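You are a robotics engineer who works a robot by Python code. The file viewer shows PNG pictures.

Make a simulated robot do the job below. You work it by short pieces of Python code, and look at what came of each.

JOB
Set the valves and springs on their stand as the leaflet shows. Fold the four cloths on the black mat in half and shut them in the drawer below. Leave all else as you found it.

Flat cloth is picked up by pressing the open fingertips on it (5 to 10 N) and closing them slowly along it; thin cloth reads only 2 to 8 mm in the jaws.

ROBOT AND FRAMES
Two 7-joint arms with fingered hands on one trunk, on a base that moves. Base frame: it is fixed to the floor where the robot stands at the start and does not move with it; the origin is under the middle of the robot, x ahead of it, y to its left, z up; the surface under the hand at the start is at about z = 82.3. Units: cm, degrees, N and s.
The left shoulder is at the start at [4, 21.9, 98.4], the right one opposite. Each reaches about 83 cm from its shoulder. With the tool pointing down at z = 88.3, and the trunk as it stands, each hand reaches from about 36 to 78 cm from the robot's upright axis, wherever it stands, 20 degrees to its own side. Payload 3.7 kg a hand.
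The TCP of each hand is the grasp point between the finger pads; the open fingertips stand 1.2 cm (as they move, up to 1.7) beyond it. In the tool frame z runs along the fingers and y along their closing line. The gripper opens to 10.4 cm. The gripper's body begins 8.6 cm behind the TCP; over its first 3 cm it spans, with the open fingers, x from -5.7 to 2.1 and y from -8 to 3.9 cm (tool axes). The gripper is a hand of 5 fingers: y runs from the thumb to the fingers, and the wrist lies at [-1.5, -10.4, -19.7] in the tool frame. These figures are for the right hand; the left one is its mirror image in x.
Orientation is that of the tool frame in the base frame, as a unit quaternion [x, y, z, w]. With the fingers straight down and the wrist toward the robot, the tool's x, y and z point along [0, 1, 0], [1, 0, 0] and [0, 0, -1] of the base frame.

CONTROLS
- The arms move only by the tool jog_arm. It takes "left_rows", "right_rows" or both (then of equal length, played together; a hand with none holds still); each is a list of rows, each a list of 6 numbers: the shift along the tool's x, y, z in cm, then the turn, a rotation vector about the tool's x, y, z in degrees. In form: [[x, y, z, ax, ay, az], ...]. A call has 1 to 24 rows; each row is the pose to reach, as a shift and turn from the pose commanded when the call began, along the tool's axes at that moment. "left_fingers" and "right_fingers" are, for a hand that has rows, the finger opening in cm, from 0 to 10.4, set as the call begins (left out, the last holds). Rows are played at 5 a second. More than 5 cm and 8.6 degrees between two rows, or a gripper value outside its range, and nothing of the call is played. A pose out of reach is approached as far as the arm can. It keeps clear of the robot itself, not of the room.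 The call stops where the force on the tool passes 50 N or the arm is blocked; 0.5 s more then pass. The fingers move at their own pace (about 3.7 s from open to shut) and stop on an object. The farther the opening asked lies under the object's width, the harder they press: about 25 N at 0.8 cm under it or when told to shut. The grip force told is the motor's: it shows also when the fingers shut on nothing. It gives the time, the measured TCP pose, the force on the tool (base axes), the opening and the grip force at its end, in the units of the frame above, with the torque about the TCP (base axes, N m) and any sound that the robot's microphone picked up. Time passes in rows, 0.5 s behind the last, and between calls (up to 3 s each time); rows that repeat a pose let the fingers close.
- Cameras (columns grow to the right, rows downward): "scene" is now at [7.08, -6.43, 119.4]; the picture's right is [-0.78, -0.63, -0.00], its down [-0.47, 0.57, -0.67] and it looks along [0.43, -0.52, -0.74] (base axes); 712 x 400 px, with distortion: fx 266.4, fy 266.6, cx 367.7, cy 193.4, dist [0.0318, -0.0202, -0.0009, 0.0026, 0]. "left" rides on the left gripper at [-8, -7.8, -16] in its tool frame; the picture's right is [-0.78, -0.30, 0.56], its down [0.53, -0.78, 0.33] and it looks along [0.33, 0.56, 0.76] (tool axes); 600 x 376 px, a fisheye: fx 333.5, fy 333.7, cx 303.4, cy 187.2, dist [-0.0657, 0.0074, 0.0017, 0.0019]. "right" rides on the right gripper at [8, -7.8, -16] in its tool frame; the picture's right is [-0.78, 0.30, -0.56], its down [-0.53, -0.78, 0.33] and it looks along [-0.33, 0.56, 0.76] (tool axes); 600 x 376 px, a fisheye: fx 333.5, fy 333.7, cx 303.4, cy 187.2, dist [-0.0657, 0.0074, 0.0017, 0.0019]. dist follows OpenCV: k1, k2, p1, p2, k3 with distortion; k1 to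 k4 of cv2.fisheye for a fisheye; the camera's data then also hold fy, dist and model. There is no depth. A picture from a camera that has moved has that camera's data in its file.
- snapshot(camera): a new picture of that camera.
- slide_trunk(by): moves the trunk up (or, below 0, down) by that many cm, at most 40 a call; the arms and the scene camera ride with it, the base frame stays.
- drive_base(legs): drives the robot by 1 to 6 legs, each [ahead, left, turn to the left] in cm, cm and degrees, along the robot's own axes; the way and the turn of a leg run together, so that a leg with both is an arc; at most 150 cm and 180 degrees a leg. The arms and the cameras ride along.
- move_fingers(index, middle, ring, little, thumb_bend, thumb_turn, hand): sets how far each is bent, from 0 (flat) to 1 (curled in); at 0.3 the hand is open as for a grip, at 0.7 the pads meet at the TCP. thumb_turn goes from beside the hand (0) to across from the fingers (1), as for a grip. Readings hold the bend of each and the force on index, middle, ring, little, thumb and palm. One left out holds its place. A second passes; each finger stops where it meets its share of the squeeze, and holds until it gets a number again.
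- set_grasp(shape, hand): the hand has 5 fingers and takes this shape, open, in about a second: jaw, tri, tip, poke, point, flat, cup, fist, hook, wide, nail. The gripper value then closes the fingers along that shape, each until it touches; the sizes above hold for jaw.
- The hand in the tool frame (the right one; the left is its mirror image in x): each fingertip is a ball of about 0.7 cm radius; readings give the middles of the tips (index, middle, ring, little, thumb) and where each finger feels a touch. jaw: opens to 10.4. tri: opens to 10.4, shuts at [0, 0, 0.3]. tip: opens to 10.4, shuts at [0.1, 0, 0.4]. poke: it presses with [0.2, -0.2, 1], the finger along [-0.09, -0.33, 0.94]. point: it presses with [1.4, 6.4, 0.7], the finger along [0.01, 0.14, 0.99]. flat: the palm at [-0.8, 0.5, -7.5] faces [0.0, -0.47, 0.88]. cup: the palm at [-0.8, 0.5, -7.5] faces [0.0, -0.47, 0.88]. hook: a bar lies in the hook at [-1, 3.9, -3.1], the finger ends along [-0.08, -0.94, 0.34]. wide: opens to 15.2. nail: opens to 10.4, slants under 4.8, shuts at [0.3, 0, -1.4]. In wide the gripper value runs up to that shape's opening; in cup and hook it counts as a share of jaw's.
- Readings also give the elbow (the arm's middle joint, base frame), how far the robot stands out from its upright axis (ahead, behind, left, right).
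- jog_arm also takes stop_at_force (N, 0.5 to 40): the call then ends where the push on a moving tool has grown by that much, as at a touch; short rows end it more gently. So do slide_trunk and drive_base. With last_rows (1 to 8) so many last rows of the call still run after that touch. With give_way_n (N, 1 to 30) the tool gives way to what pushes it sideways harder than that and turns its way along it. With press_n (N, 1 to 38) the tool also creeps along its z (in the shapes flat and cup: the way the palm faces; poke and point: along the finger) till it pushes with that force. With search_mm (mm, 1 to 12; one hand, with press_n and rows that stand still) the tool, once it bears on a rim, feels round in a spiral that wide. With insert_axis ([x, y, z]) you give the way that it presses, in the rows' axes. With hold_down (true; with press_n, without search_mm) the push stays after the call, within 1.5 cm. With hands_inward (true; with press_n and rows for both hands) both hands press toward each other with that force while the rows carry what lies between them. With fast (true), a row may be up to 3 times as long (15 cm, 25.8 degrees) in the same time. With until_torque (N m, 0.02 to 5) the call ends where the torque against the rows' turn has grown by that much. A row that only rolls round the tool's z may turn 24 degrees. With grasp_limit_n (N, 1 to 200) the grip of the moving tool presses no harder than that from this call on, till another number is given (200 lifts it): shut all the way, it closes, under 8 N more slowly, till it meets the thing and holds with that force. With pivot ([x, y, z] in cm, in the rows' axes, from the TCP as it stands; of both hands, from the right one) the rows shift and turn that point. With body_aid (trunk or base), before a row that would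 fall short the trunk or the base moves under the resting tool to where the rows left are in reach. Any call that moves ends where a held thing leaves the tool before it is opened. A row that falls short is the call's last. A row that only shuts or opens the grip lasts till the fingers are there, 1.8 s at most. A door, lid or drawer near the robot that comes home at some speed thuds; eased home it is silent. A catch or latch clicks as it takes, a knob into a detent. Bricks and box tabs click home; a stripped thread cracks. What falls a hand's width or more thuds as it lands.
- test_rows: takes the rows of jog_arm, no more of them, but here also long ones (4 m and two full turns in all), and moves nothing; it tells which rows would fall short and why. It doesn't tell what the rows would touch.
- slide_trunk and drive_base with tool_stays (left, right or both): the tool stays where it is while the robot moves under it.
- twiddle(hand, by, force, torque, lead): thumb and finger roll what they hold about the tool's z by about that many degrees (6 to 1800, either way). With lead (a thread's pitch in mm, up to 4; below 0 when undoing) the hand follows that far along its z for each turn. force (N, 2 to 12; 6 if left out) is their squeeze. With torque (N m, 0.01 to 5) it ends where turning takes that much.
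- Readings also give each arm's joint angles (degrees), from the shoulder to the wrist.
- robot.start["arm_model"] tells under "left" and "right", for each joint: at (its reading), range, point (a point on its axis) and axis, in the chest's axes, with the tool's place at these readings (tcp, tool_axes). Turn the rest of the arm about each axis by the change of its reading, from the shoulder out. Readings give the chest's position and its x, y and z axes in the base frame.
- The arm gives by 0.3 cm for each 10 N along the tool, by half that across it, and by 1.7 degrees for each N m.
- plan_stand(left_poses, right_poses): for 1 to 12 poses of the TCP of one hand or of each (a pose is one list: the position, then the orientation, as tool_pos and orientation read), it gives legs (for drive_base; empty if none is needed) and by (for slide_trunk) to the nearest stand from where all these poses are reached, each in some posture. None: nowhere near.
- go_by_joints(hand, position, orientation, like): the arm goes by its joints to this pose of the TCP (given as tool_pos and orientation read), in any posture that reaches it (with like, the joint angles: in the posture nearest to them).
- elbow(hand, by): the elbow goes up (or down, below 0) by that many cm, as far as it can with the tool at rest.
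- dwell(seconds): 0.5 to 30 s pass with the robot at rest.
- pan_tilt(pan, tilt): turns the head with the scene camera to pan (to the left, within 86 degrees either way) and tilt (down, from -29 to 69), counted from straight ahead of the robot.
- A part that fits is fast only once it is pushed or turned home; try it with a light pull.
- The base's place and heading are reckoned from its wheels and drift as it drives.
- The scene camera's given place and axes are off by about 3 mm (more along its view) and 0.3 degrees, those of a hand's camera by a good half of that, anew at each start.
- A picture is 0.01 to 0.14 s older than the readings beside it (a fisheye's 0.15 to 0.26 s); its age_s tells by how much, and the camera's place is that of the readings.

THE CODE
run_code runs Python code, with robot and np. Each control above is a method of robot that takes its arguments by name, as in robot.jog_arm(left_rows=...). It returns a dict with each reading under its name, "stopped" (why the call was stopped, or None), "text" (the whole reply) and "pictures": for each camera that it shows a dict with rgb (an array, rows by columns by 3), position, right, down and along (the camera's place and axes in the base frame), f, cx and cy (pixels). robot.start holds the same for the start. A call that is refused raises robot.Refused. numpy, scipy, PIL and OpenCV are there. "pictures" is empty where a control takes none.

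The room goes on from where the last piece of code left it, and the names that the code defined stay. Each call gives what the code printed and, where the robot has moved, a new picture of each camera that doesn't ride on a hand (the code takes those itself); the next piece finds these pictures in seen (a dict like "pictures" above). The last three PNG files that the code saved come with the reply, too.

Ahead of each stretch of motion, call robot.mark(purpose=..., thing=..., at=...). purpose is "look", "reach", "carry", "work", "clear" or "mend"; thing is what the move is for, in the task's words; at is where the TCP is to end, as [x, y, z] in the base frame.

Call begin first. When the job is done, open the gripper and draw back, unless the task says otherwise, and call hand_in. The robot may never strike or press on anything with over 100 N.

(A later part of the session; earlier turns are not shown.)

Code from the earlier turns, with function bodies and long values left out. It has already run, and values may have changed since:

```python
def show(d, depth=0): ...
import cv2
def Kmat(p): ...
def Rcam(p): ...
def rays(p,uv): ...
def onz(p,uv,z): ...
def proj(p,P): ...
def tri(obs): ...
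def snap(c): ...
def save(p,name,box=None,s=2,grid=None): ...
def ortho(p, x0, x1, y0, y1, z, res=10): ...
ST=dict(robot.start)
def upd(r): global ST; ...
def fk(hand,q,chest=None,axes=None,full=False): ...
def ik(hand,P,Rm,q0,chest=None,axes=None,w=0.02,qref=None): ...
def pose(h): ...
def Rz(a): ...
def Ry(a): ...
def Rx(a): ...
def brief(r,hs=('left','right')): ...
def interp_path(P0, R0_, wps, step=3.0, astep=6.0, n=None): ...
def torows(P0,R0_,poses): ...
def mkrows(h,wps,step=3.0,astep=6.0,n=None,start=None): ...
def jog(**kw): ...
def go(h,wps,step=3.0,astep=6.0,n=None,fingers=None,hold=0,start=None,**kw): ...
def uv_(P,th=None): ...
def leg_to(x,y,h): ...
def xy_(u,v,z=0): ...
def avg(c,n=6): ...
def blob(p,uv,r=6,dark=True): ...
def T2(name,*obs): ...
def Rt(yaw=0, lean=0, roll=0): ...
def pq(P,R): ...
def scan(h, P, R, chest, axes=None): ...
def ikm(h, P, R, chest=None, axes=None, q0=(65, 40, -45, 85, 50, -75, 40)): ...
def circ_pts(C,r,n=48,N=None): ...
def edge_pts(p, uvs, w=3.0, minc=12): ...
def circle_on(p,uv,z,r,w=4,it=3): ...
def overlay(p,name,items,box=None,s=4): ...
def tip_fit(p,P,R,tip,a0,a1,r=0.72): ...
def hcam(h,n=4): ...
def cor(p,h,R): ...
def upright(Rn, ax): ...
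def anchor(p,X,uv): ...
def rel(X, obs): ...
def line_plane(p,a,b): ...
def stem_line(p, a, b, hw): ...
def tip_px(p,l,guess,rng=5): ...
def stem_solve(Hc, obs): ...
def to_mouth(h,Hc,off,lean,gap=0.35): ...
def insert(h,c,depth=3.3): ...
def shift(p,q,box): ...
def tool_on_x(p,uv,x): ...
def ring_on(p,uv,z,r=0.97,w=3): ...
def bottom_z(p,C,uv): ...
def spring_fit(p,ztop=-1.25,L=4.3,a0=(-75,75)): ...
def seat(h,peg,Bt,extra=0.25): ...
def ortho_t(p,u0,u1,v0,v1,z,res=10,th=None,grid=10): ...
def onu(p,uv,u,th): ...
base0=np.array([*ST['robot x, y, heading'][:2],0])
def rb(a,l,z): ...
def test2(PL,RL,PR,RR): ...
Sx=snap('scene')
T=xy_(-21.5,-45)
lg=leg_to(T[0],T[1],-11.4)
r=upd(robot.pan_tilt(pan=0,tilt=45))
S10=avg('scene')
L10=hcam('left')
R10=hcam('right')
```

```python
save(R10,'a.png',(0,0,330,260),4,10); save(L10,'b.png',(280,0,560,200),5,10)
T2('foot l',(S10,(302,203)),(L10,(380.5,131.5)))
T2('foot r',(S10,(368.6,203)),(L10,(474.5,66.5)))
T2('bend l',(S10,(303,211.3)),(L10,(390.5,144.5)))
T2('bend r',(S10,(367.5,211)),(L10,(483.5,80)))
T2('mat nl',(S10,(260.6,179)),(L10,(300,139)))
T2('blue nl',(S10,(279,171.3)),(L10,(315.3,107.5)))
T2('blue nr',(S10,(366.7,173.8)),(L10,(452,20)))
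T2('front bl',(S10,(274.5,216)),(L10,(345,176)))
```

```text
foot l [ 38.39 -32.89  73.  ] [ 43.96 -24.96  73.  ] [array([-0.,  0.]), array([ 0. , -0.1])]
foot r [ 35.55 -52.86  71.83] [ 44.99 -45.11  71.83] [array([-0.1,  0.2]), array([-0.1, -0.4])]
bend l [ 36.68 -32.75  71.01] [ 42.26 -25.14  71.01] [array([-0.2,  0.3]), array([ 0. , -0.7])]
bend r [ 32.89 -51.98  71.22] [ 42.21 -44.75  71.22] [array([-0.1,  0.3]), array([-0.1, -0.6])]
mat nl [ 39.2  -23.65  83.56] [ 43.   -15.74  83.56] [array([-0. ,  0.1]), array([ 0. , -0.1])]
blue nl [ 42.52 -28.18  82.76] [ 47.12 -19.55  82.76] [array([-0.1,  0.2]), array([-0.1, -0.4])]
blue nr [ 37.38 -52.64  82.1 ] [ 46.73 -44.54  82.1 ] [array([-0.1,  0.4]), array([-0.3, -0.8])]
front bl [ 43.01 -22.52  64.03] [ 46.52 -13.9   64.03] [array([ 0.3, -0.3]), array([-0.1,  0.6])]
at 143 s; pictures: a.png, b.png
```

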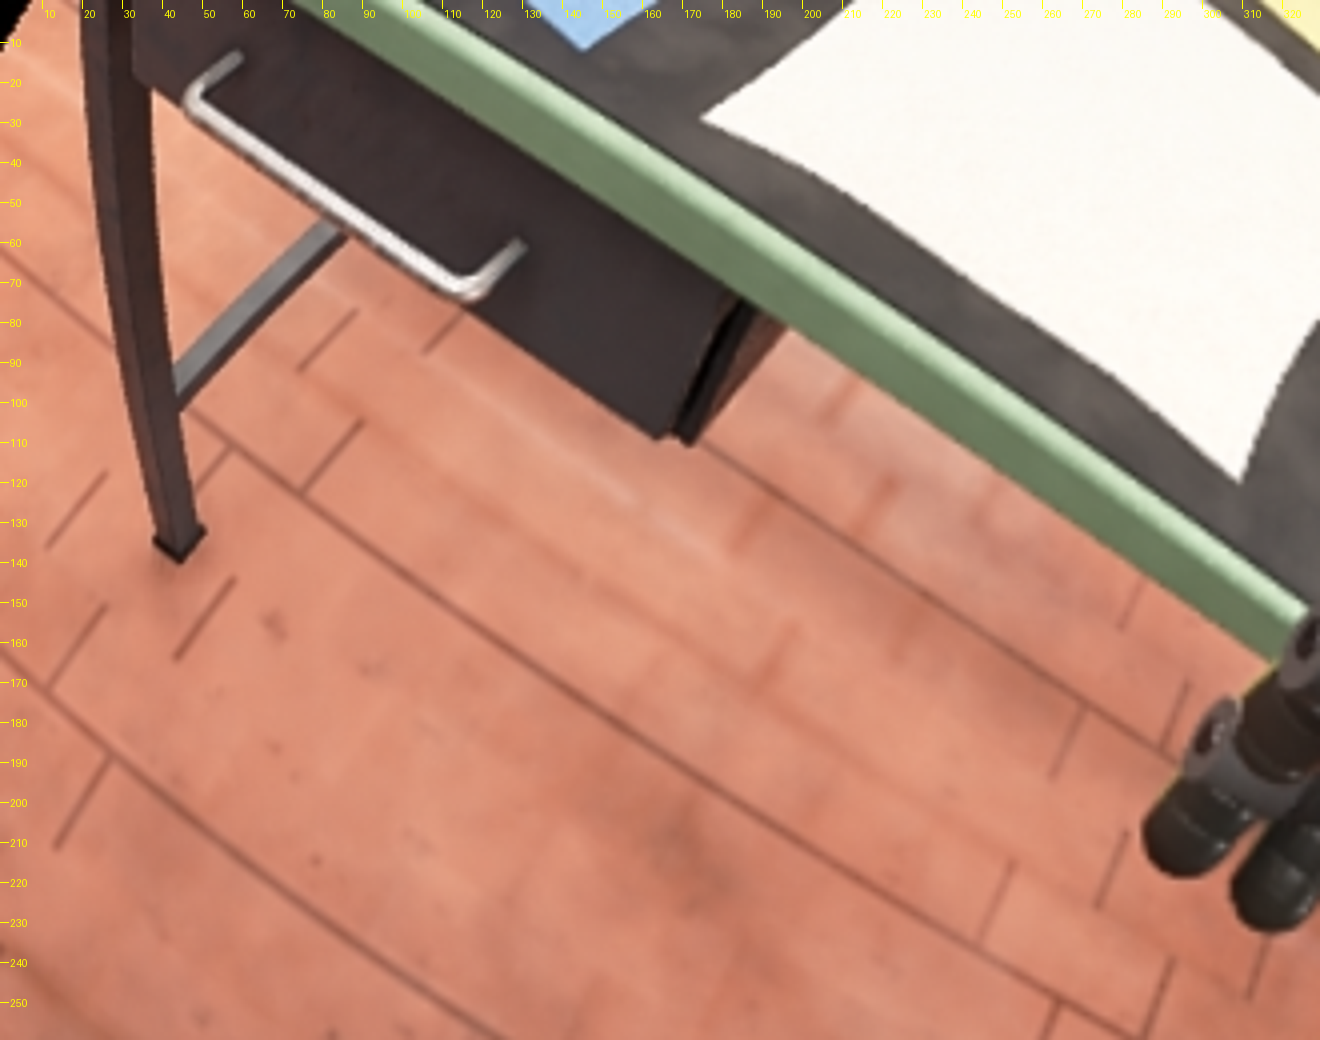

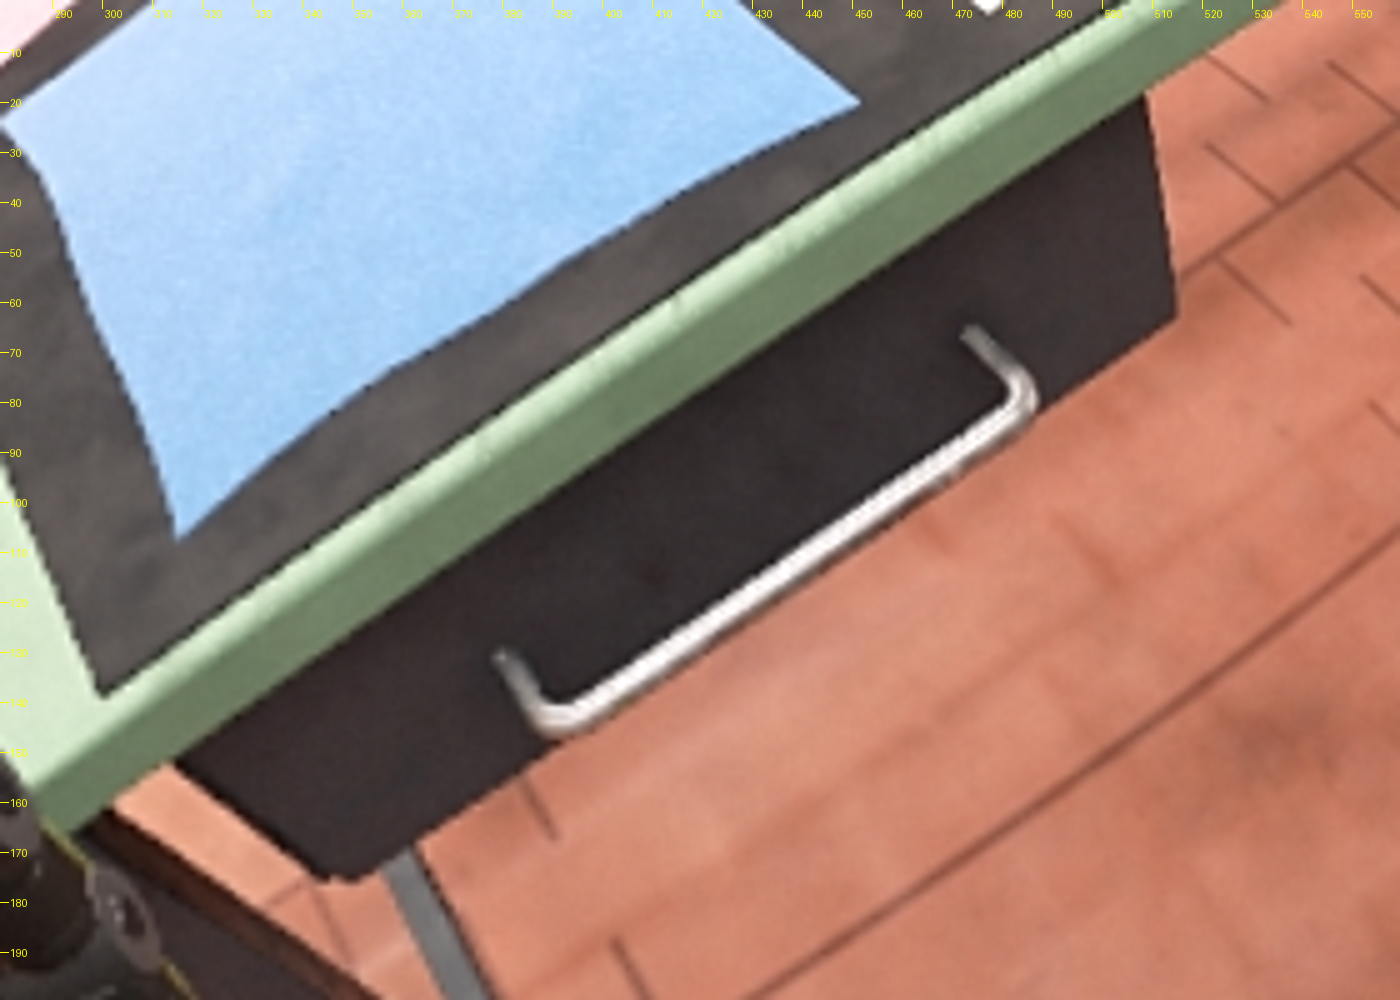

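```python
T2('foot l',(S10,(302,202.5)),(L10,(380,131)),(R10,(58.5,13.5)))
T2('foot r',(S10,(368.6,202.5)),(L10,(473.5,65.5)),(R10,(129,60.5)))
a=T2('bend l',(S10,(303,211.3)),(L10,(391,144)),(R10,(48,24)))
b=T2('bend r',(S10,(367.5,211)),(L10,(484,80)),(R10,(116,72)))
T2('blue nr',(S10,(366.7,173.8)),(L10,(451.7,20)),(R10,(145.5,12)))
T2('front br',(S10,(399.3,215.6)),(L10,(515,62.7)),(R10,(163,109)))
print(uv_(onz(S10,[(260.6,179.2),(498.5,178.7)],82.1)))
Rh=Rt(0,42); HB=xy_(42.2,-34.5,71.1)
pre=HB-Rh[:,2]*7
P,R=pose('left')
wps=[(xy_(30,-29,86),Rt(0,25),3.2),(pre,Rh,3.0)]
rows=mkrows('left',wps); print(len(rows),robot.test_rows(left_rows=rows)['text'])
rows2=mkrows('left',wps+[(HB,Rh),(HB+xy_(-15,0,0),Rh),(HB+xy_(-30,0,0),Rh),(HB+xy_(-34,0,0),Rh)],n=[3,3,1,1,1,1]); print(robot.test_rows(left_rows=rows2)['text'])
```

```text
foot l [ 39.81 -32.91  72.13] [ 45.35 -24.71  72.13] [array([ 0.5, -0.9]), array([-2.3, -2.1]), array([-2.4,  3.4])]
foot r [ 35.91 -52.82  72.29] [ 45.32 -45.    72.29] [array([-0.4, -1.1]), array([-1.2, -2. ]), array([-1.9,  3.9])]
bend l [ 36.53 -32.84  71.91] [ 42.13 -25.27  71.91] [array([-0.4, -1.3]), array([-1.4, -2.5]), array([-2.2,  4.3])]
bend r [ 32.87 -51.87  71.86] [ 42.16 -44.65  71.86] [array([-0.5, -1. ]), array([-1.4, -2.5]), array([-2. ,  4.2])]
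blue nr [ 37.66 -52.66  82.33] [ 47.02 -44.5   82.33] [array([-0.2, -0.8]), array([-1.7, -2.6]), array([-2.5,  3.9])]
front br [ 34.01 -62.4   66.  ] [ 45.29 -54.76  66.  ] [array([-1. , -0.8]), array([-1. , -2.5]), array([-1.3,  4.2])]
[[ 44.56 -14.89  82.1 ]
 [ 44.77 -81.19  82.1 ]]
12 every row is in reach
left fingertips at the last pose, as now bent (base frame): [[32.2, -42.3, 77.8], [32.5, -40.6, 77.8], [26.5, -37.8, 80.0], [26.2, -36.6, 80.3], [28.4, -40.7, 74.3]]
every row is in reach
left fingertips at the last pose, as now bent (base frame): [[3.4, -36.7, 72.5], [3.8, -35.0, 72.5], [-2.3, -32.1, 74.8], [-2.6, -31.0, 75.1], [-0.4, -35.1, 69.1]]
at 143 s; pictures: scene
```

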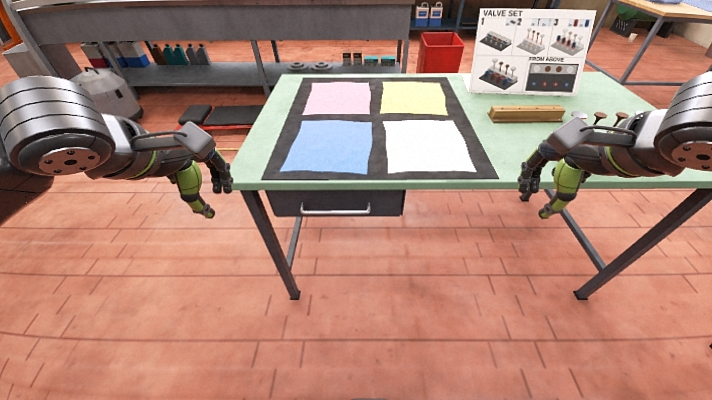

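```python
TH=-10.9
robot.mark(purpose='reach',thing='drawer handle',at=list(pre))
r=jog(left_rows=rows)
L11=hcam('left'); save(L11,'a.png',(200,60,600,376),3,10)
```

```text
t 146.1 stopped None
  left [30.24, -41.02, 76.26] [0.721, 0.594, 0.227, 0.275] F [0.2, 0.0, -0.2] T [0.01, 0.01, 0.0] open 3.78 grip 0.0 ff [0.0, 0.0, 0.0, 0.0, 0.1, 0.0] q [42.1, 31.3, -76.7, 95.2, -33.7, -61.2, 94.7] elb [0.28, -8.31, 90.19]
  > left joints allow a turn about the tool's z of: [330.0, -150.0]
at 146 s; pictures: scene, a.png
```

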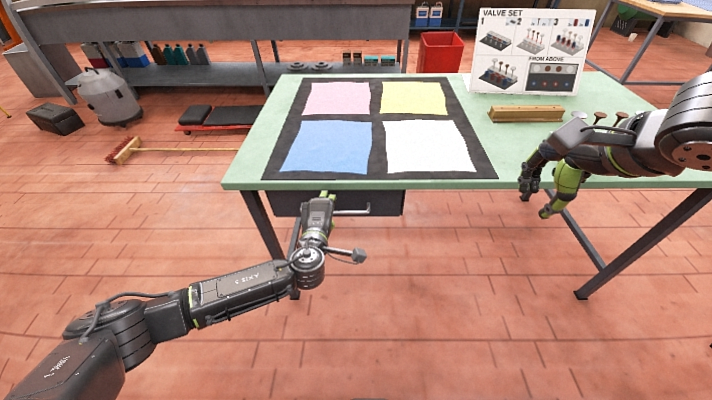

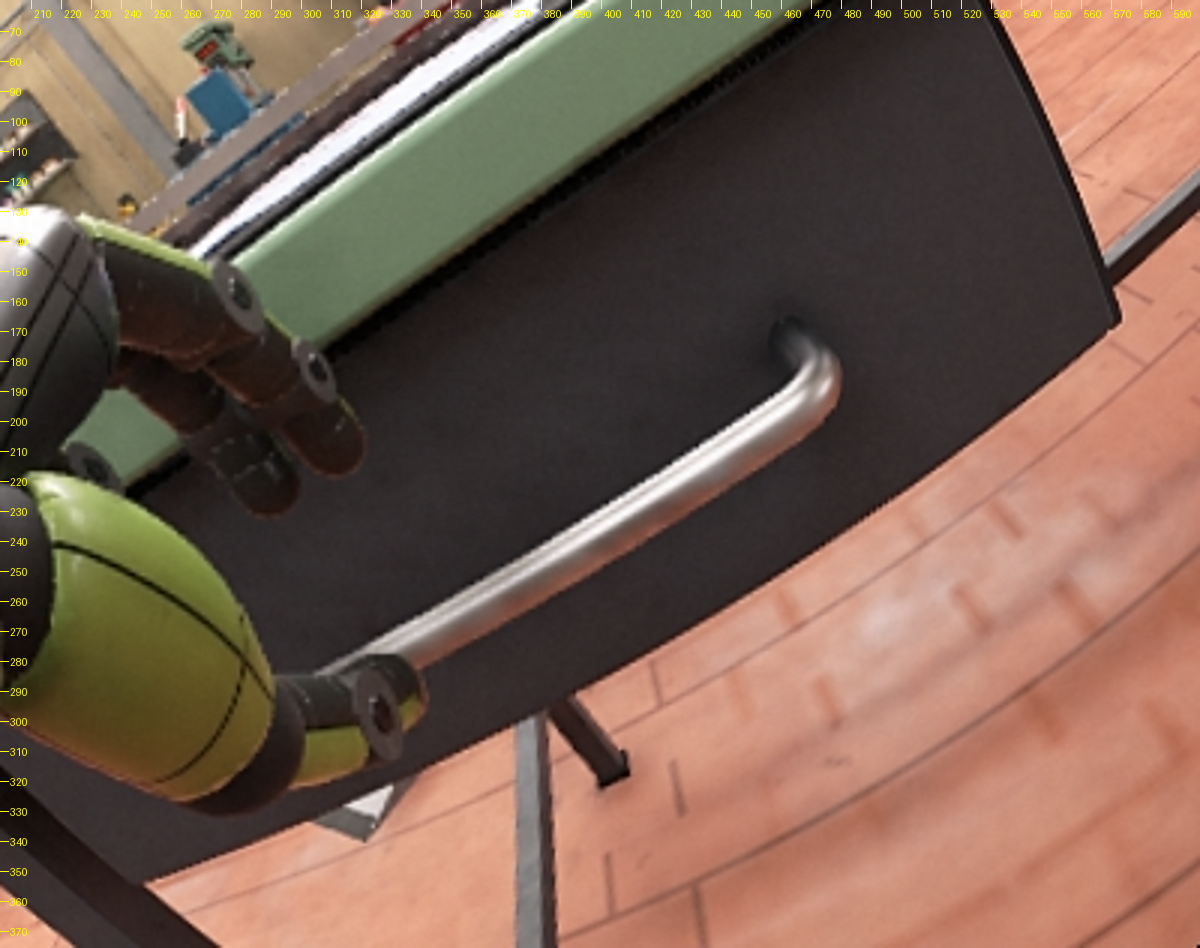

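```python
def line2(o1,o2):
    (p,a,b),(q,c,d)=o1,o2
    n1=line_plane(p,a,b); n2=line_plane(q,c,d); t=np.cross(n1,n2); t/=np.linalg.norm(t)
    return n1,n1@p['position'],n2,n2@q['position'],t
l1=stem_line(L11,(375,250),(450,205),7); l0=stem_line(L10,(402,138.3),(472,90.5),2.8); print(l1,l0)
n1,d1,n2,d2,t=line2((L11,*l1[:2]),(L10,*l0[:2]))
ev=Rz(TH)[:,1]
HB=np.linalg.solve(np.array([n1,n2,ev]),[d1,d2,-34.5]); print(uv_(HB),uv_(t))
print(uv_(np.linalg.solve(np.array([n1,n2,ev]),[d1,d2,-42])))
T2('foot r',(L11,(464,173)),(L10,(473.5,65.5)))
T2('front br',(L11,(569,169)),(L10,(515,62.7)))
print('dia',l1[2]/333*np.linalg.norm(HB+ev*-4-L11['position']))
```

```text
(array([374.45, 249.09]), array([448.97, 203.28]), np.float64(7.924751958974269)) (array([401.64, 137.78]), array([471.38,  89.59]), np.float64(4.467379432745817))
[ 41.15 -34.5   72.25] [-0.01  1.    0.01]
[ 41.21 -42.    72.16]
foot r [ 36.   -53.01  71.46] [ 45.37 -45.25  71.46] [array([ 0.3, -0.4]), array([-0.1,  0.2])]
front br [ 33.63 -62.15  65.74] [ 44.78 -54.67  65.74] [array([ 0.3, -0.3]), array([-0.1,  0.1])]
dia 0.5544786397345345
at 146 s; pictures: none, as the robot has not moved
```

```python
n1,d1,n2,d2,t=line2((L11,(389.5,245.2),(459.5,199.5)),(L10,(407.5,134.5),(471.5,88.5)))
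HB=np.linalg.solve(np.array([n1,n2,ev]),[d1,d2,-34.5]); print(uv_(HB),uv_(t))
def bar_pts(p,HB,r=0.6):
    out=[]
    for s in np.linspace(-9,9,19):
        C=HB+ev*s; d=C-p['position']; n=np.cross(d,ev); n/=np.linalg.norm(n); out+=[C+n*r,C-n*r]
    return proj(p,out)
overlay(L11,'a.png',[(bar_pts(L11,HB),(255,0,0))],(300,150,500,300),6)
overlay(L10,'b.png',[(bar_pts(L10,HB),(255,0,0))],(370,55,500,155),8)
```

```text
[ 41.6  -34.5   71.59] [-0.02  1.   -0.01]
at 146 s; pictures: a.png, b.png
```

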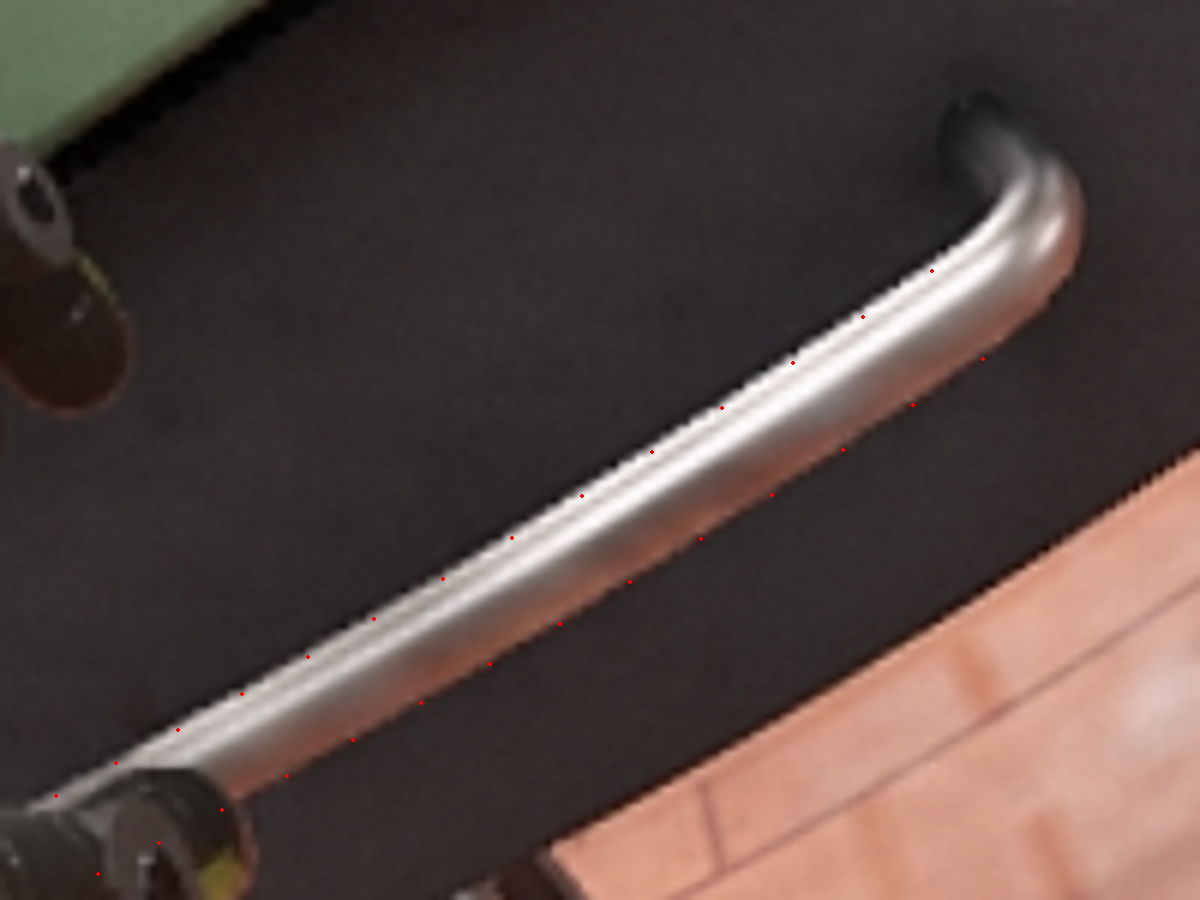

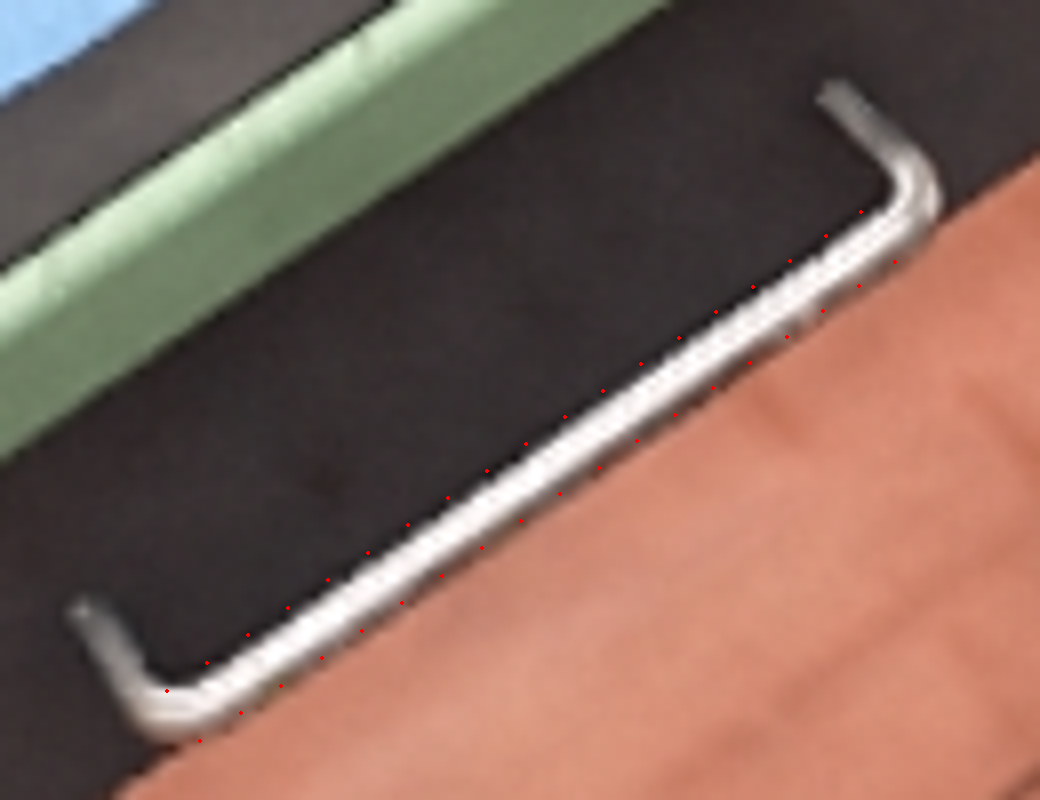

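```python
Rh=Rt(0,42); G=HB+Rh[:,2]*0.1
robot.mark(purpose='reach',thing='drawer handle',at=list(G))
r=go('left',[(G-Rh[:,2]*3,Rh,1.8),(G,Rh,1.0)],fingers=3.2,stop_at_force=5)
if r['stopped'] is None:
    r=jog(left_rows=[[0]*6]*2,left_fingers=0,grasp_limit_n=25); print(r['left_fingertips'])
L12=hcam('left'); save(L12,'a.png',(200,100,500,340),4,10)
```

```text
t 149.0 stopped None
  left [34.41, -41.76, 71.64] [0.72, 0.593, 0.229, 0.279] F [0.2, 0.1, -0.4] T [-0.01, -0.02, -0.01] open 3.0 grip 0.0 ff [0.0, 0.1, 0.1, 0.0, 0.0, 0.1] q [42.6, 24.6, -77.2, 77.0, -40.1, -52.2, 103.6] elb [0.8, -11.91, 89.21]
  > left joints allow a turn about the tool's z of: [330.0, -150.0]
t 150.9 stopped None
  left [34.59, -41.59, 71.1] [0.72, 0.594, 0.229, 0.276] F [5.3, -0.9, -2.5] T [-0.11, 0.06, 0.05] open 0.18 grip 24.8 ff [15.1, 8.3, 0.0, 0.0, 21.5, 0.0] q [42.4, 24.5, -77.3, 76.3, -40.4, -51.9, 104.2] elb [0.71, -11.89, 89.1]
  > left_mean force: [1.53, -0.41, -0.9]
  > left_touch: [[-1.41, 0.47, -0.49], [1.16, 0.27, -0.26], -, -, [-0.19, -0.55, -0.59]]
  > right_mean force: [0.1, -0.17, -0.05]
  > left joints allow a turn about the tool's z of: [330.0, -150.0]
[[-1.4, 0.38, 0.24], [1.17, 0.26, 0.17], [2.47, -0.72, -6.16], [3.56, -0.74, -6.62], [-0.2, -0.64, 0.18]]
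at 151 s; pictures: scene, a.png
```

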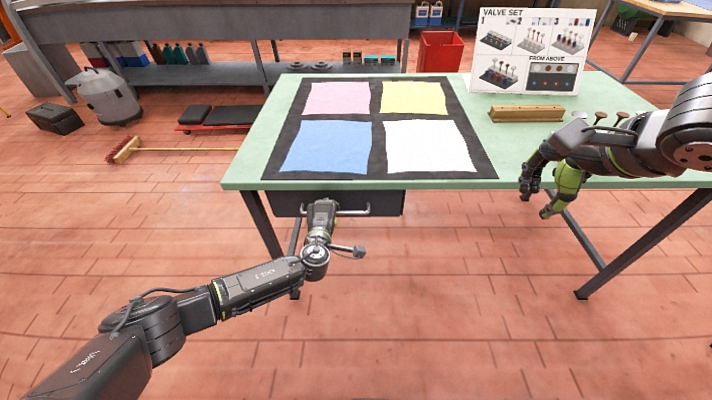

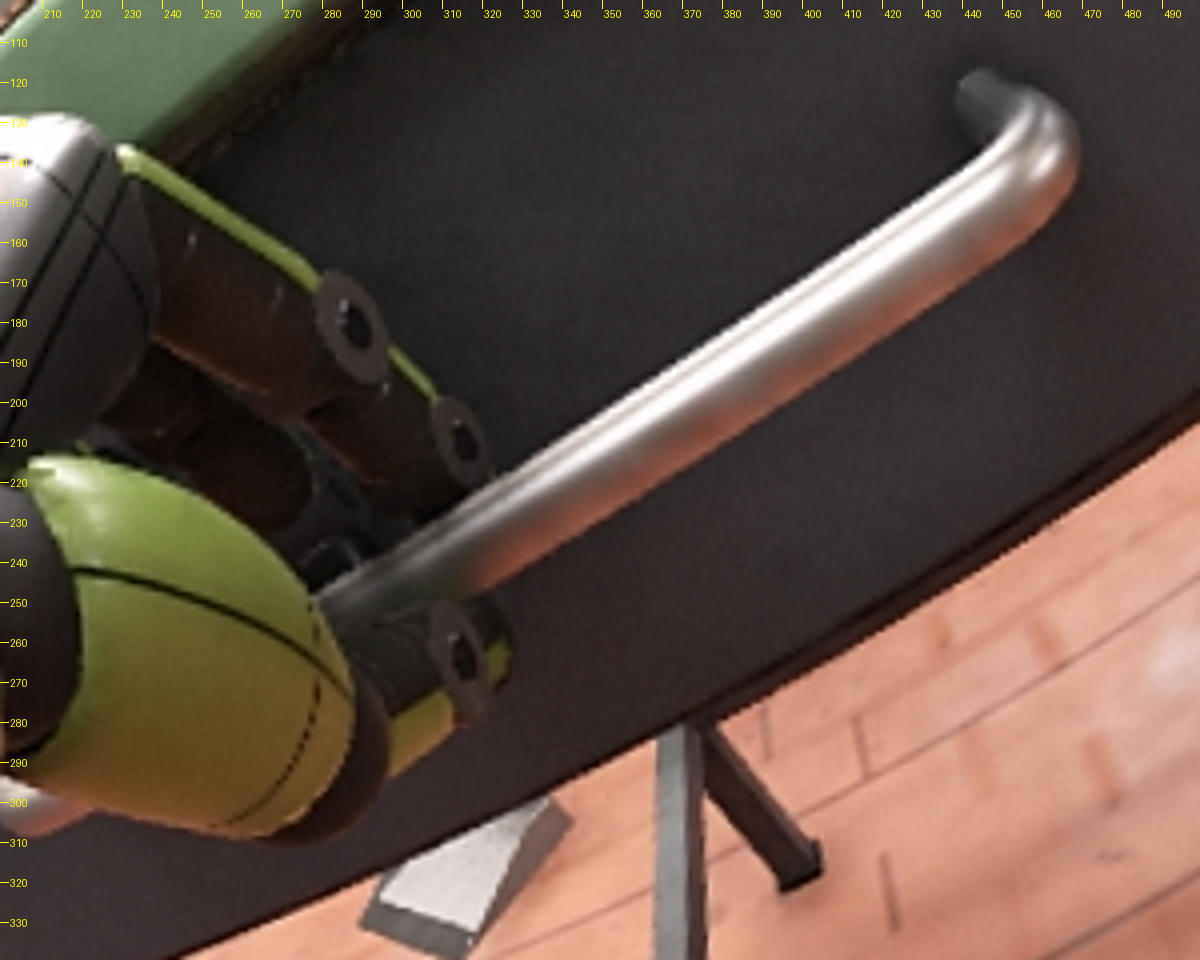

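```python
P,R=pose('left'); eu=Rz(TH)[:,0]
robot.mark(purpose='work',thing='drawer',at=list(P-eu*32))
r=go('left',[(P-eu*1.5,R,0.75),(P-eu*18,R,1.5)],give_way_n=6)
S11=avg('scene',2); save(S11,'b.png',(200,150,480,330),4,10)
if r['stopped'] is None and r['left_finger forces'][0]+r['left_finger forces'][1]>3:
    P1,R=pose('left')
    r=go('left',[(P1-eu*14,R,1.0)],give_way_n=6,stop_at_force=10)
    print(uv_(pose('left')[0]-P))
S12=avg('scene'); save(S12,'a.png',(200,150,480,380),5,10)
```

```text
t 153.9 stopped None
  left [16.8, -38.32, 70.83] [0.714, 0.59, 0.241, 0.291] F [1.9, -1.2, -0.2] T [-0.03, -0.01, -0.05] open 0.24 grip 25.5 ff [10.3, 6.4, 0.0, 0.0, 18.1, 0.0] q [22.3, 35.2, -79.3, 106.5, -56.1, -71.8, 100.6] elb [-7.8, -4.88, 85.9]
  > left_touch: [[-0.85, 0.63, -0.61], [0.94, 0.32, -0.52], -, -, [-0.05, -0.17, -0.6]]
  > left joints allow a turn about the tool's z of: [130.0, -130.0]
t 159.9 stopped None
  left [3.09, -35.71, 70.85] [0.713, 0.591, 0.242, 0.29] F [3.4, 0.3, -0.6] T [-0.04, -0.01, -0.02] open 0.24 grip 24.8 ff [11.0, 6.9, 0.0, 0.0, 18.5, 0.0] q [6.1, 38.6, -85.4, 117.7, -73.3, -83.6, 99.5] elb [-15.1, -1.89, 84.9]
  > left_touch: [[-0.61, 0.66, -0.52], [1.02, 0.43, -0.49], -, -, [-0.06, -0.12, -0.51]]
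  > left joints allow a turn about the tool's z of: [280.0, -140.0]
[-32.04  -0.18  -0.25]
at 160 s; pictures: scene, b.png, a.png
```

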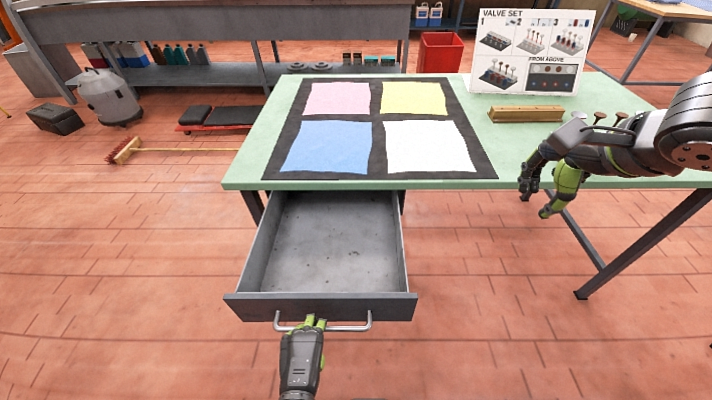

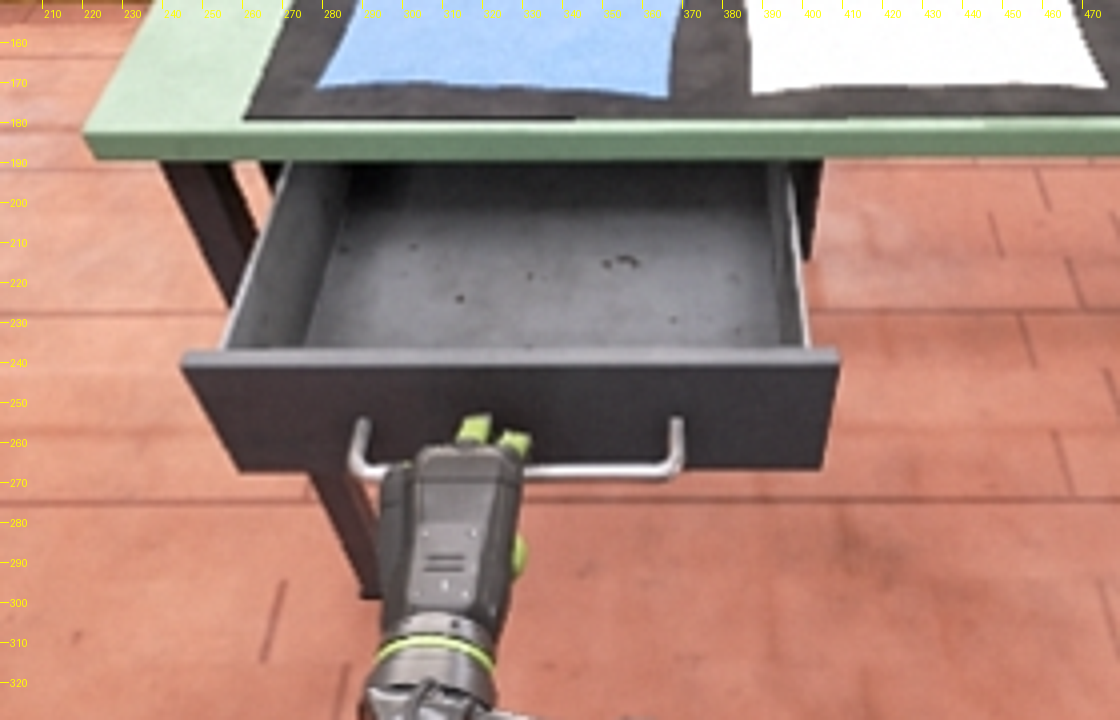

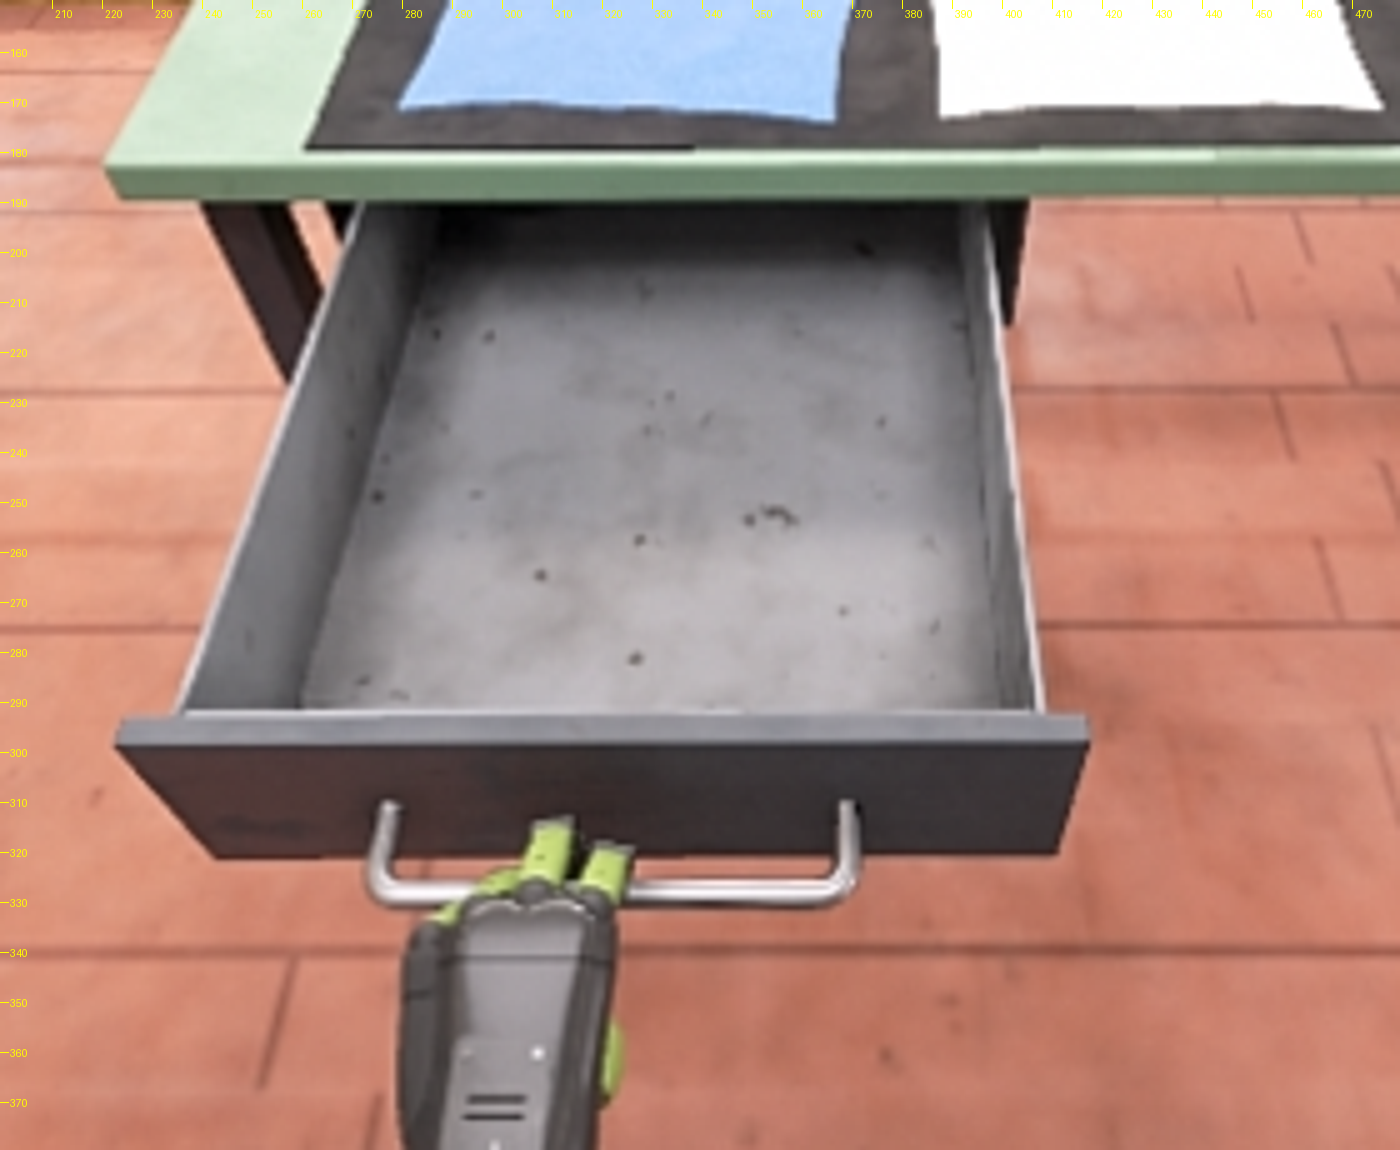

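```python
dD=np.linalg.norm(np.array([16.8,-38.32])-[3.09,-35.71]); print(dD)
S11s=dict(S11); S11s['position']=S11['position']-eu*dD
T2('spot',(S12,blob(S12,(308,264),3)),(S11s,blob(S11,(314,224),3)))
T2('spot',(S12,blob(S12,(354,252),6)),(S11s,blob(S11,(355,215),6)))
T2('spot',(S12,blob(S12,(368,271),2)),(S11s,blob(S11,(368,229),2)))
T2('front tl',(S12,(222.5,298.3)),(S11s,(244.5,240.5)))
T2('front tr',(S12,(417.5,297.7)),(S11s,(409,240)))
T2('foot',(S12,(369,310.5)),(S11s,(368.5,254.3)))
print('floor edges',uv_(onz(S12,[(259.3,290),(280,215),(399.5,290),(392,200)],66)))
print('front',uv_(onz(S12,[(223.5,293.3),(416.5,292.5),(222.5,298.3),(417.5,297.7)],78.3)))
for z in (75,76,77): print('wall tops',z,uv_(onz(S12,[(235.5,291),(271,190),(407.7,291),(396.5,190)],z)))
print('table edge',uv_(onz(S12,[(300,182.3)],81.7)),uv_(onu(S12,[(300,182.3),(300,189)],42.9,TH)))
print(uv_([*ST['robot x, y, heading'][:2],0]))
```

```text
13.95622441780011
spot [ 20.81 -33.04  66.94] [ 26.68 -28.51  66.94] [array([-0.2,  0. ]), array([0.1, 0. ])]
spot [ 18.95 -45.71  71.91] [ 27.25 -41.3   71.91] [array([-0.3,  0. ]), array([0.3, 0. ])]
spot [ 15.32 -48.85  67.34] [ 24.28 -45.07  67.34] [array([-0.,  0.]), array([0., 0.])]
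front tl [  8.99 -17.62  79.04] [ 12.16 -15.6   79.04] [array([-0.3, -0. ]), array([0.2, 0.1])]
front tr [  1.52 -56.16  79.26] [ 12.11 -54.86  79.26] [array([-0.3,  0. ]), array([ 0.2, -0. ])]
foot [  3.14 -46.61  73.35] [ 11.9  -45.17  73.35] [array([-0.1,  0. ]), array([0.1, 0. ])]
floor edges [[ 19.98 -17.07  66.  ]
 [ 45.14 -16.51  66.  ]
 [ 19.93 -53.08  66.  ]
 [ 51.8  -53.29  66.  ]]
front [[ 13.52 -15.06  78.3 ]
 [ 13.63 -55.04  78.3 ]
 [ 12.47 -15.26  78.3 ]
 [ 12.54 -55.1   78.3 ]]
wall tops 75 [[ 15.54 -15.67  75.  ]
 [ 47.51 -15.3   75.  ]
 [ 15.48 -53.76  75.  ]
 [ 47.47 -53.81  75.  ]]
wall tops 76 [[ 15.08 -16.19  76.  ]
 [ 46.48 -15.82  76.  ]
 [ 15.01 -53.61  76.  ]
 [ 46.44 -53.65  76.  ]]
wall tops 77 [[ 14.61 -16.7   77.  ]
 [ 45.46 -16.34  77.  ]
 [ 14.55 -53.45  77.  ]
 [ 45.41 -53.5   77.  ]]
table edge [[ 43.7  -26.07  81.7 ]] [[ 42.9  -26.35  82.44]
 [ 42.9  -25.88  79.88]]
[-21.45 -44.75   0.  ]
at 160 s; pictures: none, as the robot has not moved
```

```python
base0=np.array([*ST['robot x, y, heading'][:2],0])
for a in (20,16,13,10,7,4):
    Rq=Rt(-100,60)
    rows=mkrows('left',[(rb(24,8,74),Rt(-50,50)),(rb(a,0,72),Rq)],n=[1,1])
    print(a,robot.test_rows(left_rows=rows)['text'].replace('\n',' | ')[:420])
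def cloth_outline(p,seed_uv,z=82.25,res=10,box=(40,120,-85,-10),thr=None):
    im=ortho_t(p,*box,z,res,grid=0); g=im.max(2).astype(float)
    y=int((box[1]-seed_uv[0])*res); x=int((box[3]-seed_uv[1])*res)
    t=(np.median(g[y-20:y+20,x-20:x+20])+85)/2 if thr is None else thr
    n,lab=cv2.connectedComponents((g>t).astype(np.uint8)); m=(lab==lab[y,x]).astype(np.uint8)
    cn=max(cv2.findContours(m,cv2.RETR_EXTERNAL,cv2.CHAIN_APPROX_NONE)[0],key=len)[:,0]
    Q=np.c_[box[1]-cn[:,1]/res,box[3]-cn[:,0]/res]; c=Q.mean(0)
    cs={k:Q[np.argmax((Q-c)@np.array(d))] for k,d in dict(nl=(-1,1),nr=(-1,-1),fl=(1,1),fr=(1,-1)).items()}
    return Q,cs,m.sum()/res**2
for nm,s in dict(blue=(62,-33),white=(62,-63),pink=(95,-33),yellow=(95,-63)).items():
    Q,cs,A=cloth_outline(S12,s); print(nm,cs,A)
```

```text
20 every row is in reach | left fingertips at the last pose, as now bent (base frame): [[-11.0, -43.8, 72.4], [-9.1, -44.2, 72.1], [-5.6, -39.1, 74.9], [-4.3, -39.0, 75.1], [-10.0, -43.5, 71.8]]
16 every row is in reach | left fingertips at the last pose, as now bent (base frame): [[-14.9, -43.1, 72.4], [-13.0, -43.4, 72.1], [-9.6, -38.3, 74.9], [-8.3, -38.3, 75.1], [-14.0, -42.7, 71.8]]
13 every row is in reach | left fingertips at the last pose, as now bent (base frame): [[-17.9, -42.5, 72.4], [-16.0, -42.8, 72.1], [-12.5, -37.7, 74.9], [-11.2, -37.7, 75.1], [-16.9, -42.2, 71.8]]
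10 every row is in reach | left fingertips at the last pose, as now bent (base frame): [[-20.8, -41.9, 72.4], [-18.9, -42.2, 72.2], [-15.4, -37.1, 74.9], [-14.1, -37.1, 75.1], [-19.8, -41.6, 71.9]]
7 every row is in reach | left fingertips at the last pose, as now bent (base frame): [[-23.8, -41.3, 72.4], [-21.9, -41.7, 72.1], [-18.4, -36.5, 74.9], [-17.1, -36.5, 75.1], [-22.8, -41.0, 71.8]]
4 every row is in reach | left fingertips at the last pose, as now bent (base frame): [[-26.7, -40.7, 72.4], [-24.8, -41.1, 72.2], [-21.3, -36.0, 74.9], [-20.0, -35.9, 75.1], [-25.7, -40.4, 71.9]]
blue {'nl': array([ 47.8, -19.6]), 'nr': array([ 46.8, -44.5]), 'fl': array([ 76.4, -21.2]), 'fr': array([ 75.2, -46.2])} 720.47
white {'nl': array([ 47.1, -50.7]), 'nr': array([ 47.6, -75.8]), 'fl': array([ 75.9, -50.3]), 'fr': array([ 76.4, -75.5])} 726.53
pink {'nl': array([ 80.6, -20.3]), 'nr': array([ 80.8, -45.4]), 'fl': array([109.4, -20.4]), 'fr': array([109.4, -45. ])} 730.84
yellow {'nl': array([ 81.3, -49.5]), 'nr': array([ 80.1, -74.4]), 'fl': array([110.5, -51.4]), 'fr': array([108.7, -76.7])} 736.51
at 160 s; pictures: scene
```

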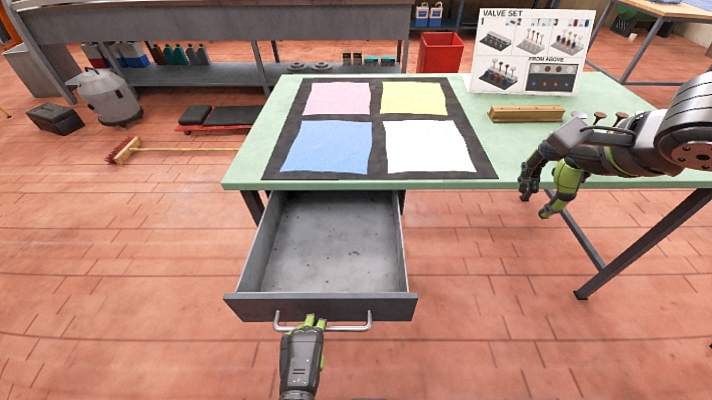

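```python
def probe(z,lat=0):
    As=[20,14,10,6,3,0,-3,-6,-9,-12]
    wps=[(rb(24,8,z),Rt(-50,50))]+[(rb(a,lat,z),Rt(-110,60)) for a in As]
    t=robot.test_rows(left_rows=mkrows('left',wps,n=[1]*len(wps)))['text'].split('\n')[0]
    print(z,t[:300])
for z in (58,64,72,80,86,92,100): probe(z)
```

```text
58 left hand would fall short: row 2, 3, 4 (row 2: joint 3, 7 at its end (1 is at the shoulder); short by 3.3 cm and 23.0 degrees; another posture of the arm reaches the last pose; with body_aid the robot looks for a place from which the rows are in reach)
64 left hand would fall short: row 2, 3 (row 2: joint 3, 7 at its end (1 is at the shoulder); short by 2.2 cm and 17.0 degrees; another posture of the arm reaches the last pose; with body_aid the robot looks for a place from which the rows are in reach)
72 left hand would fall short: row 2, 3, 10, 11 (row 2: joint 3, 7 at its end (1 is at the shoulder); short by 2.2 cm and 16.0 degrees; no clear posture reaches the last pose from here; it does with the base -7.1 cm ahead and 7.1 to the left; with body_aid the robot looks for a place from which the row
80 left hand would fall short: row 2, 3, 7, 8, 9, 10, 11 (row 2: joint 3, 7 at its end (1 is at the shoulder); short by 2.3 cm and 18.0 degrees; no clear posture reaches the last pose from here; it does with the base 10.0 cm ahead and 0.0 to the left and the trunk moved by -15.0; with body_aid the robo
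86 left hand would fall short: row 1, 2, 3, 4, 5, 6, 7, 8, 9, 10, 11 (row 1: joint 4 at its end (1 is at the shoulder); short by 2.5 cm and 7.0 degrees; no clear posture reaches the last pose from here; it does with the base 10.0 cm ahead and 0.0 to the left; with body_aid the robot looks for a place f
92 left hand would fall short: row 1, 2, 4, 5, 6, 7, 8, 9, 10, 11 (row 1: joint 4 at its end (1 is at the shoulder); short by 9.9 cm and 22.0 degrees; no clear posture reaches the last pose from here; it does with the base 10.0 cm ahead and 0.0 to the left; it does with the tool turned by [-8.0, -13.0,
100 left hand would fall short: row 1, 2, 3, 4, 5, 6, 7, 8, 9, 10, 11 (row 1: joint 4 at its end (1 is at the shoulder); short by 18.1 cm and 30.0 degrees; no clear posture reaches the last pose from here; it does with the base 10.0 cm ahead and 0.0 to the left and the trunk moved by -30.0; with body_ai
at 160 s; pictures: scene
```

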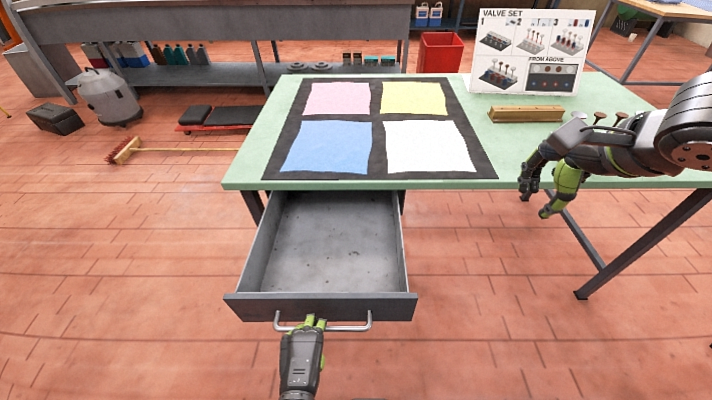

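```python
ch0=np.array(ST['chest position']); b0=uv_(base0)
YW=15
def check(stand,poses,dz=0):
    ch=ch0+xy_(stand[0]-b0[0],stand[1]-b0[1],dz)
    for (u,v,z) in poses:
        s=''
        for h,sg in(('left',1),('right',-1)):
            q,e,m=ikm(h,xy_(u,v+sg*10.3,z),Rt(-sg*YW),ch); pts=fk(h,q,ch,full=True)[2]
            s+=' %s e%.1f m%d elb%s'%(np.round(q),e,m,np.round(uv_(pts[3])))
        print((u,v,z),s)
lay=[(21,-35,91),(34.5,-35,76),(23.5,-35,67.5)]
for st in [(-14,-46),(-17,-42)]:
    print(st); check(st,[(50.5,-32,83.2),(50.5,-63,83.2)]+lay)
print('far'); check((10,-33),[(84,-33,83.2),(70,-33,95)])
```

```text
(-14, -46)
(50.5, -32, 83.2)  [ 67.  39. -64.  72.  61. -58.  16.] e0.0 m56 elb[ 14.  -5. 101.] [ 76.   4. -79.  57.  49. -61.  43.] e0.0 m27 elb[ 21. -68. 103.]
(50.5, -63, 83.2)  [ 77.  -2. -80.  51.  49. -60.  43.] e0.0 m21 elb[ 21. -27. 104.] [ 66.  41. -62.  70.  63. -58.  10.] e0.0 m57 elb[ 13. -88. 102.]
(21, -35, 91)  [ 59.  72. -55. 143.  61. -78.  53.] e1.5 m1 elb[  0.   6. 106.] [ 104.   20. -102.  133.   58.  -82.  104.] e0.0 m10 elb[ 20. -77. 118.]
(34.5, -35, 76)  [ 46.  55. -63. 111.  40. -59.  43.] e0.0 m33 elb[ 5.  1. 98.] [ 61.  21. -83. 101.  29. -74.  67.] e0.0 m40 elb[ 17. -78.  96.]
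(23.5, -35, 67.5)  [ 15.  58. -53. 121.  17. -54.  51.] e0.0 m22 elb[-4.  2. 93.] [ 24.  19. -66. 110.  -0. -80.  55.] e0.0 m33 elb[  3. -76.  83.]
(-17, -42)
(50.5, -32, 83.2)  [ 69.  30. -65.  62.  59. -58.  15.] e0.0 m53 elb[ 14.  -6. 102.] [ 76.   5. -76.  50.  52. -58.  33.] e0.0 m28 elb[ 18. -65. 103.]
(50.5, -63, 83.2)  [ 81. -22. -88.  12.  68. -49.  26.] e0.2 m1 elb[ 15. -34. 107.] [ 67.  37. -57.  55.  67. -57.  -4.] e0.0 m53 elb[ 12. -82. 102.]
(21, -35, 91)  [ 83.  64. -83. 141.  56. -76.  65.] e0.0 m2 elb[  3.   8. 109.] [ 99.  30. -99. 133.  55. -81.  93.] e0.0 m11 elb[ 15. -78. 115.]
(34.5, -35, 76)  [ 51.  46. -67. 105.  39. -61.  44.] e0.0 m39 elb[ 6.  2. 97.] [ 59.  26. -78.  98.  31. -70.  59.] e0.0 m44 elb[ 13. -76.  96.]
(23.5, -35, 67.5)  [ 22.  49. -57. 117.  17. -59.  50.] e0.0 m27 elb[-4.  3. 91.] [ 29.  26. -67. 110.   7. -74.  56.] e0.0 m34 elb[  2. -76.  86.]
far
(84, -33, 83.2)  [ 80.  -3. -62.  11.  63. -48.  -4.] e0.0 m8 elb[ 45. -14. 106.] [ 80.  -2. -62.  11.  63. -48.  -4.] e0.0 m8 elb[ 45. -52. 106.]
(70, -33, 95)  [ 89.  32. -82.  87.  65. -70.  43.] e0.0 m45 elb[ 42.   4. 111.] [ 89.  32. -81.  87.  65. -70.  43.] e0.0 m45 elb[ 42. -70. 111.]
at 160 s; pictures: none, as the robot has not moved
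```

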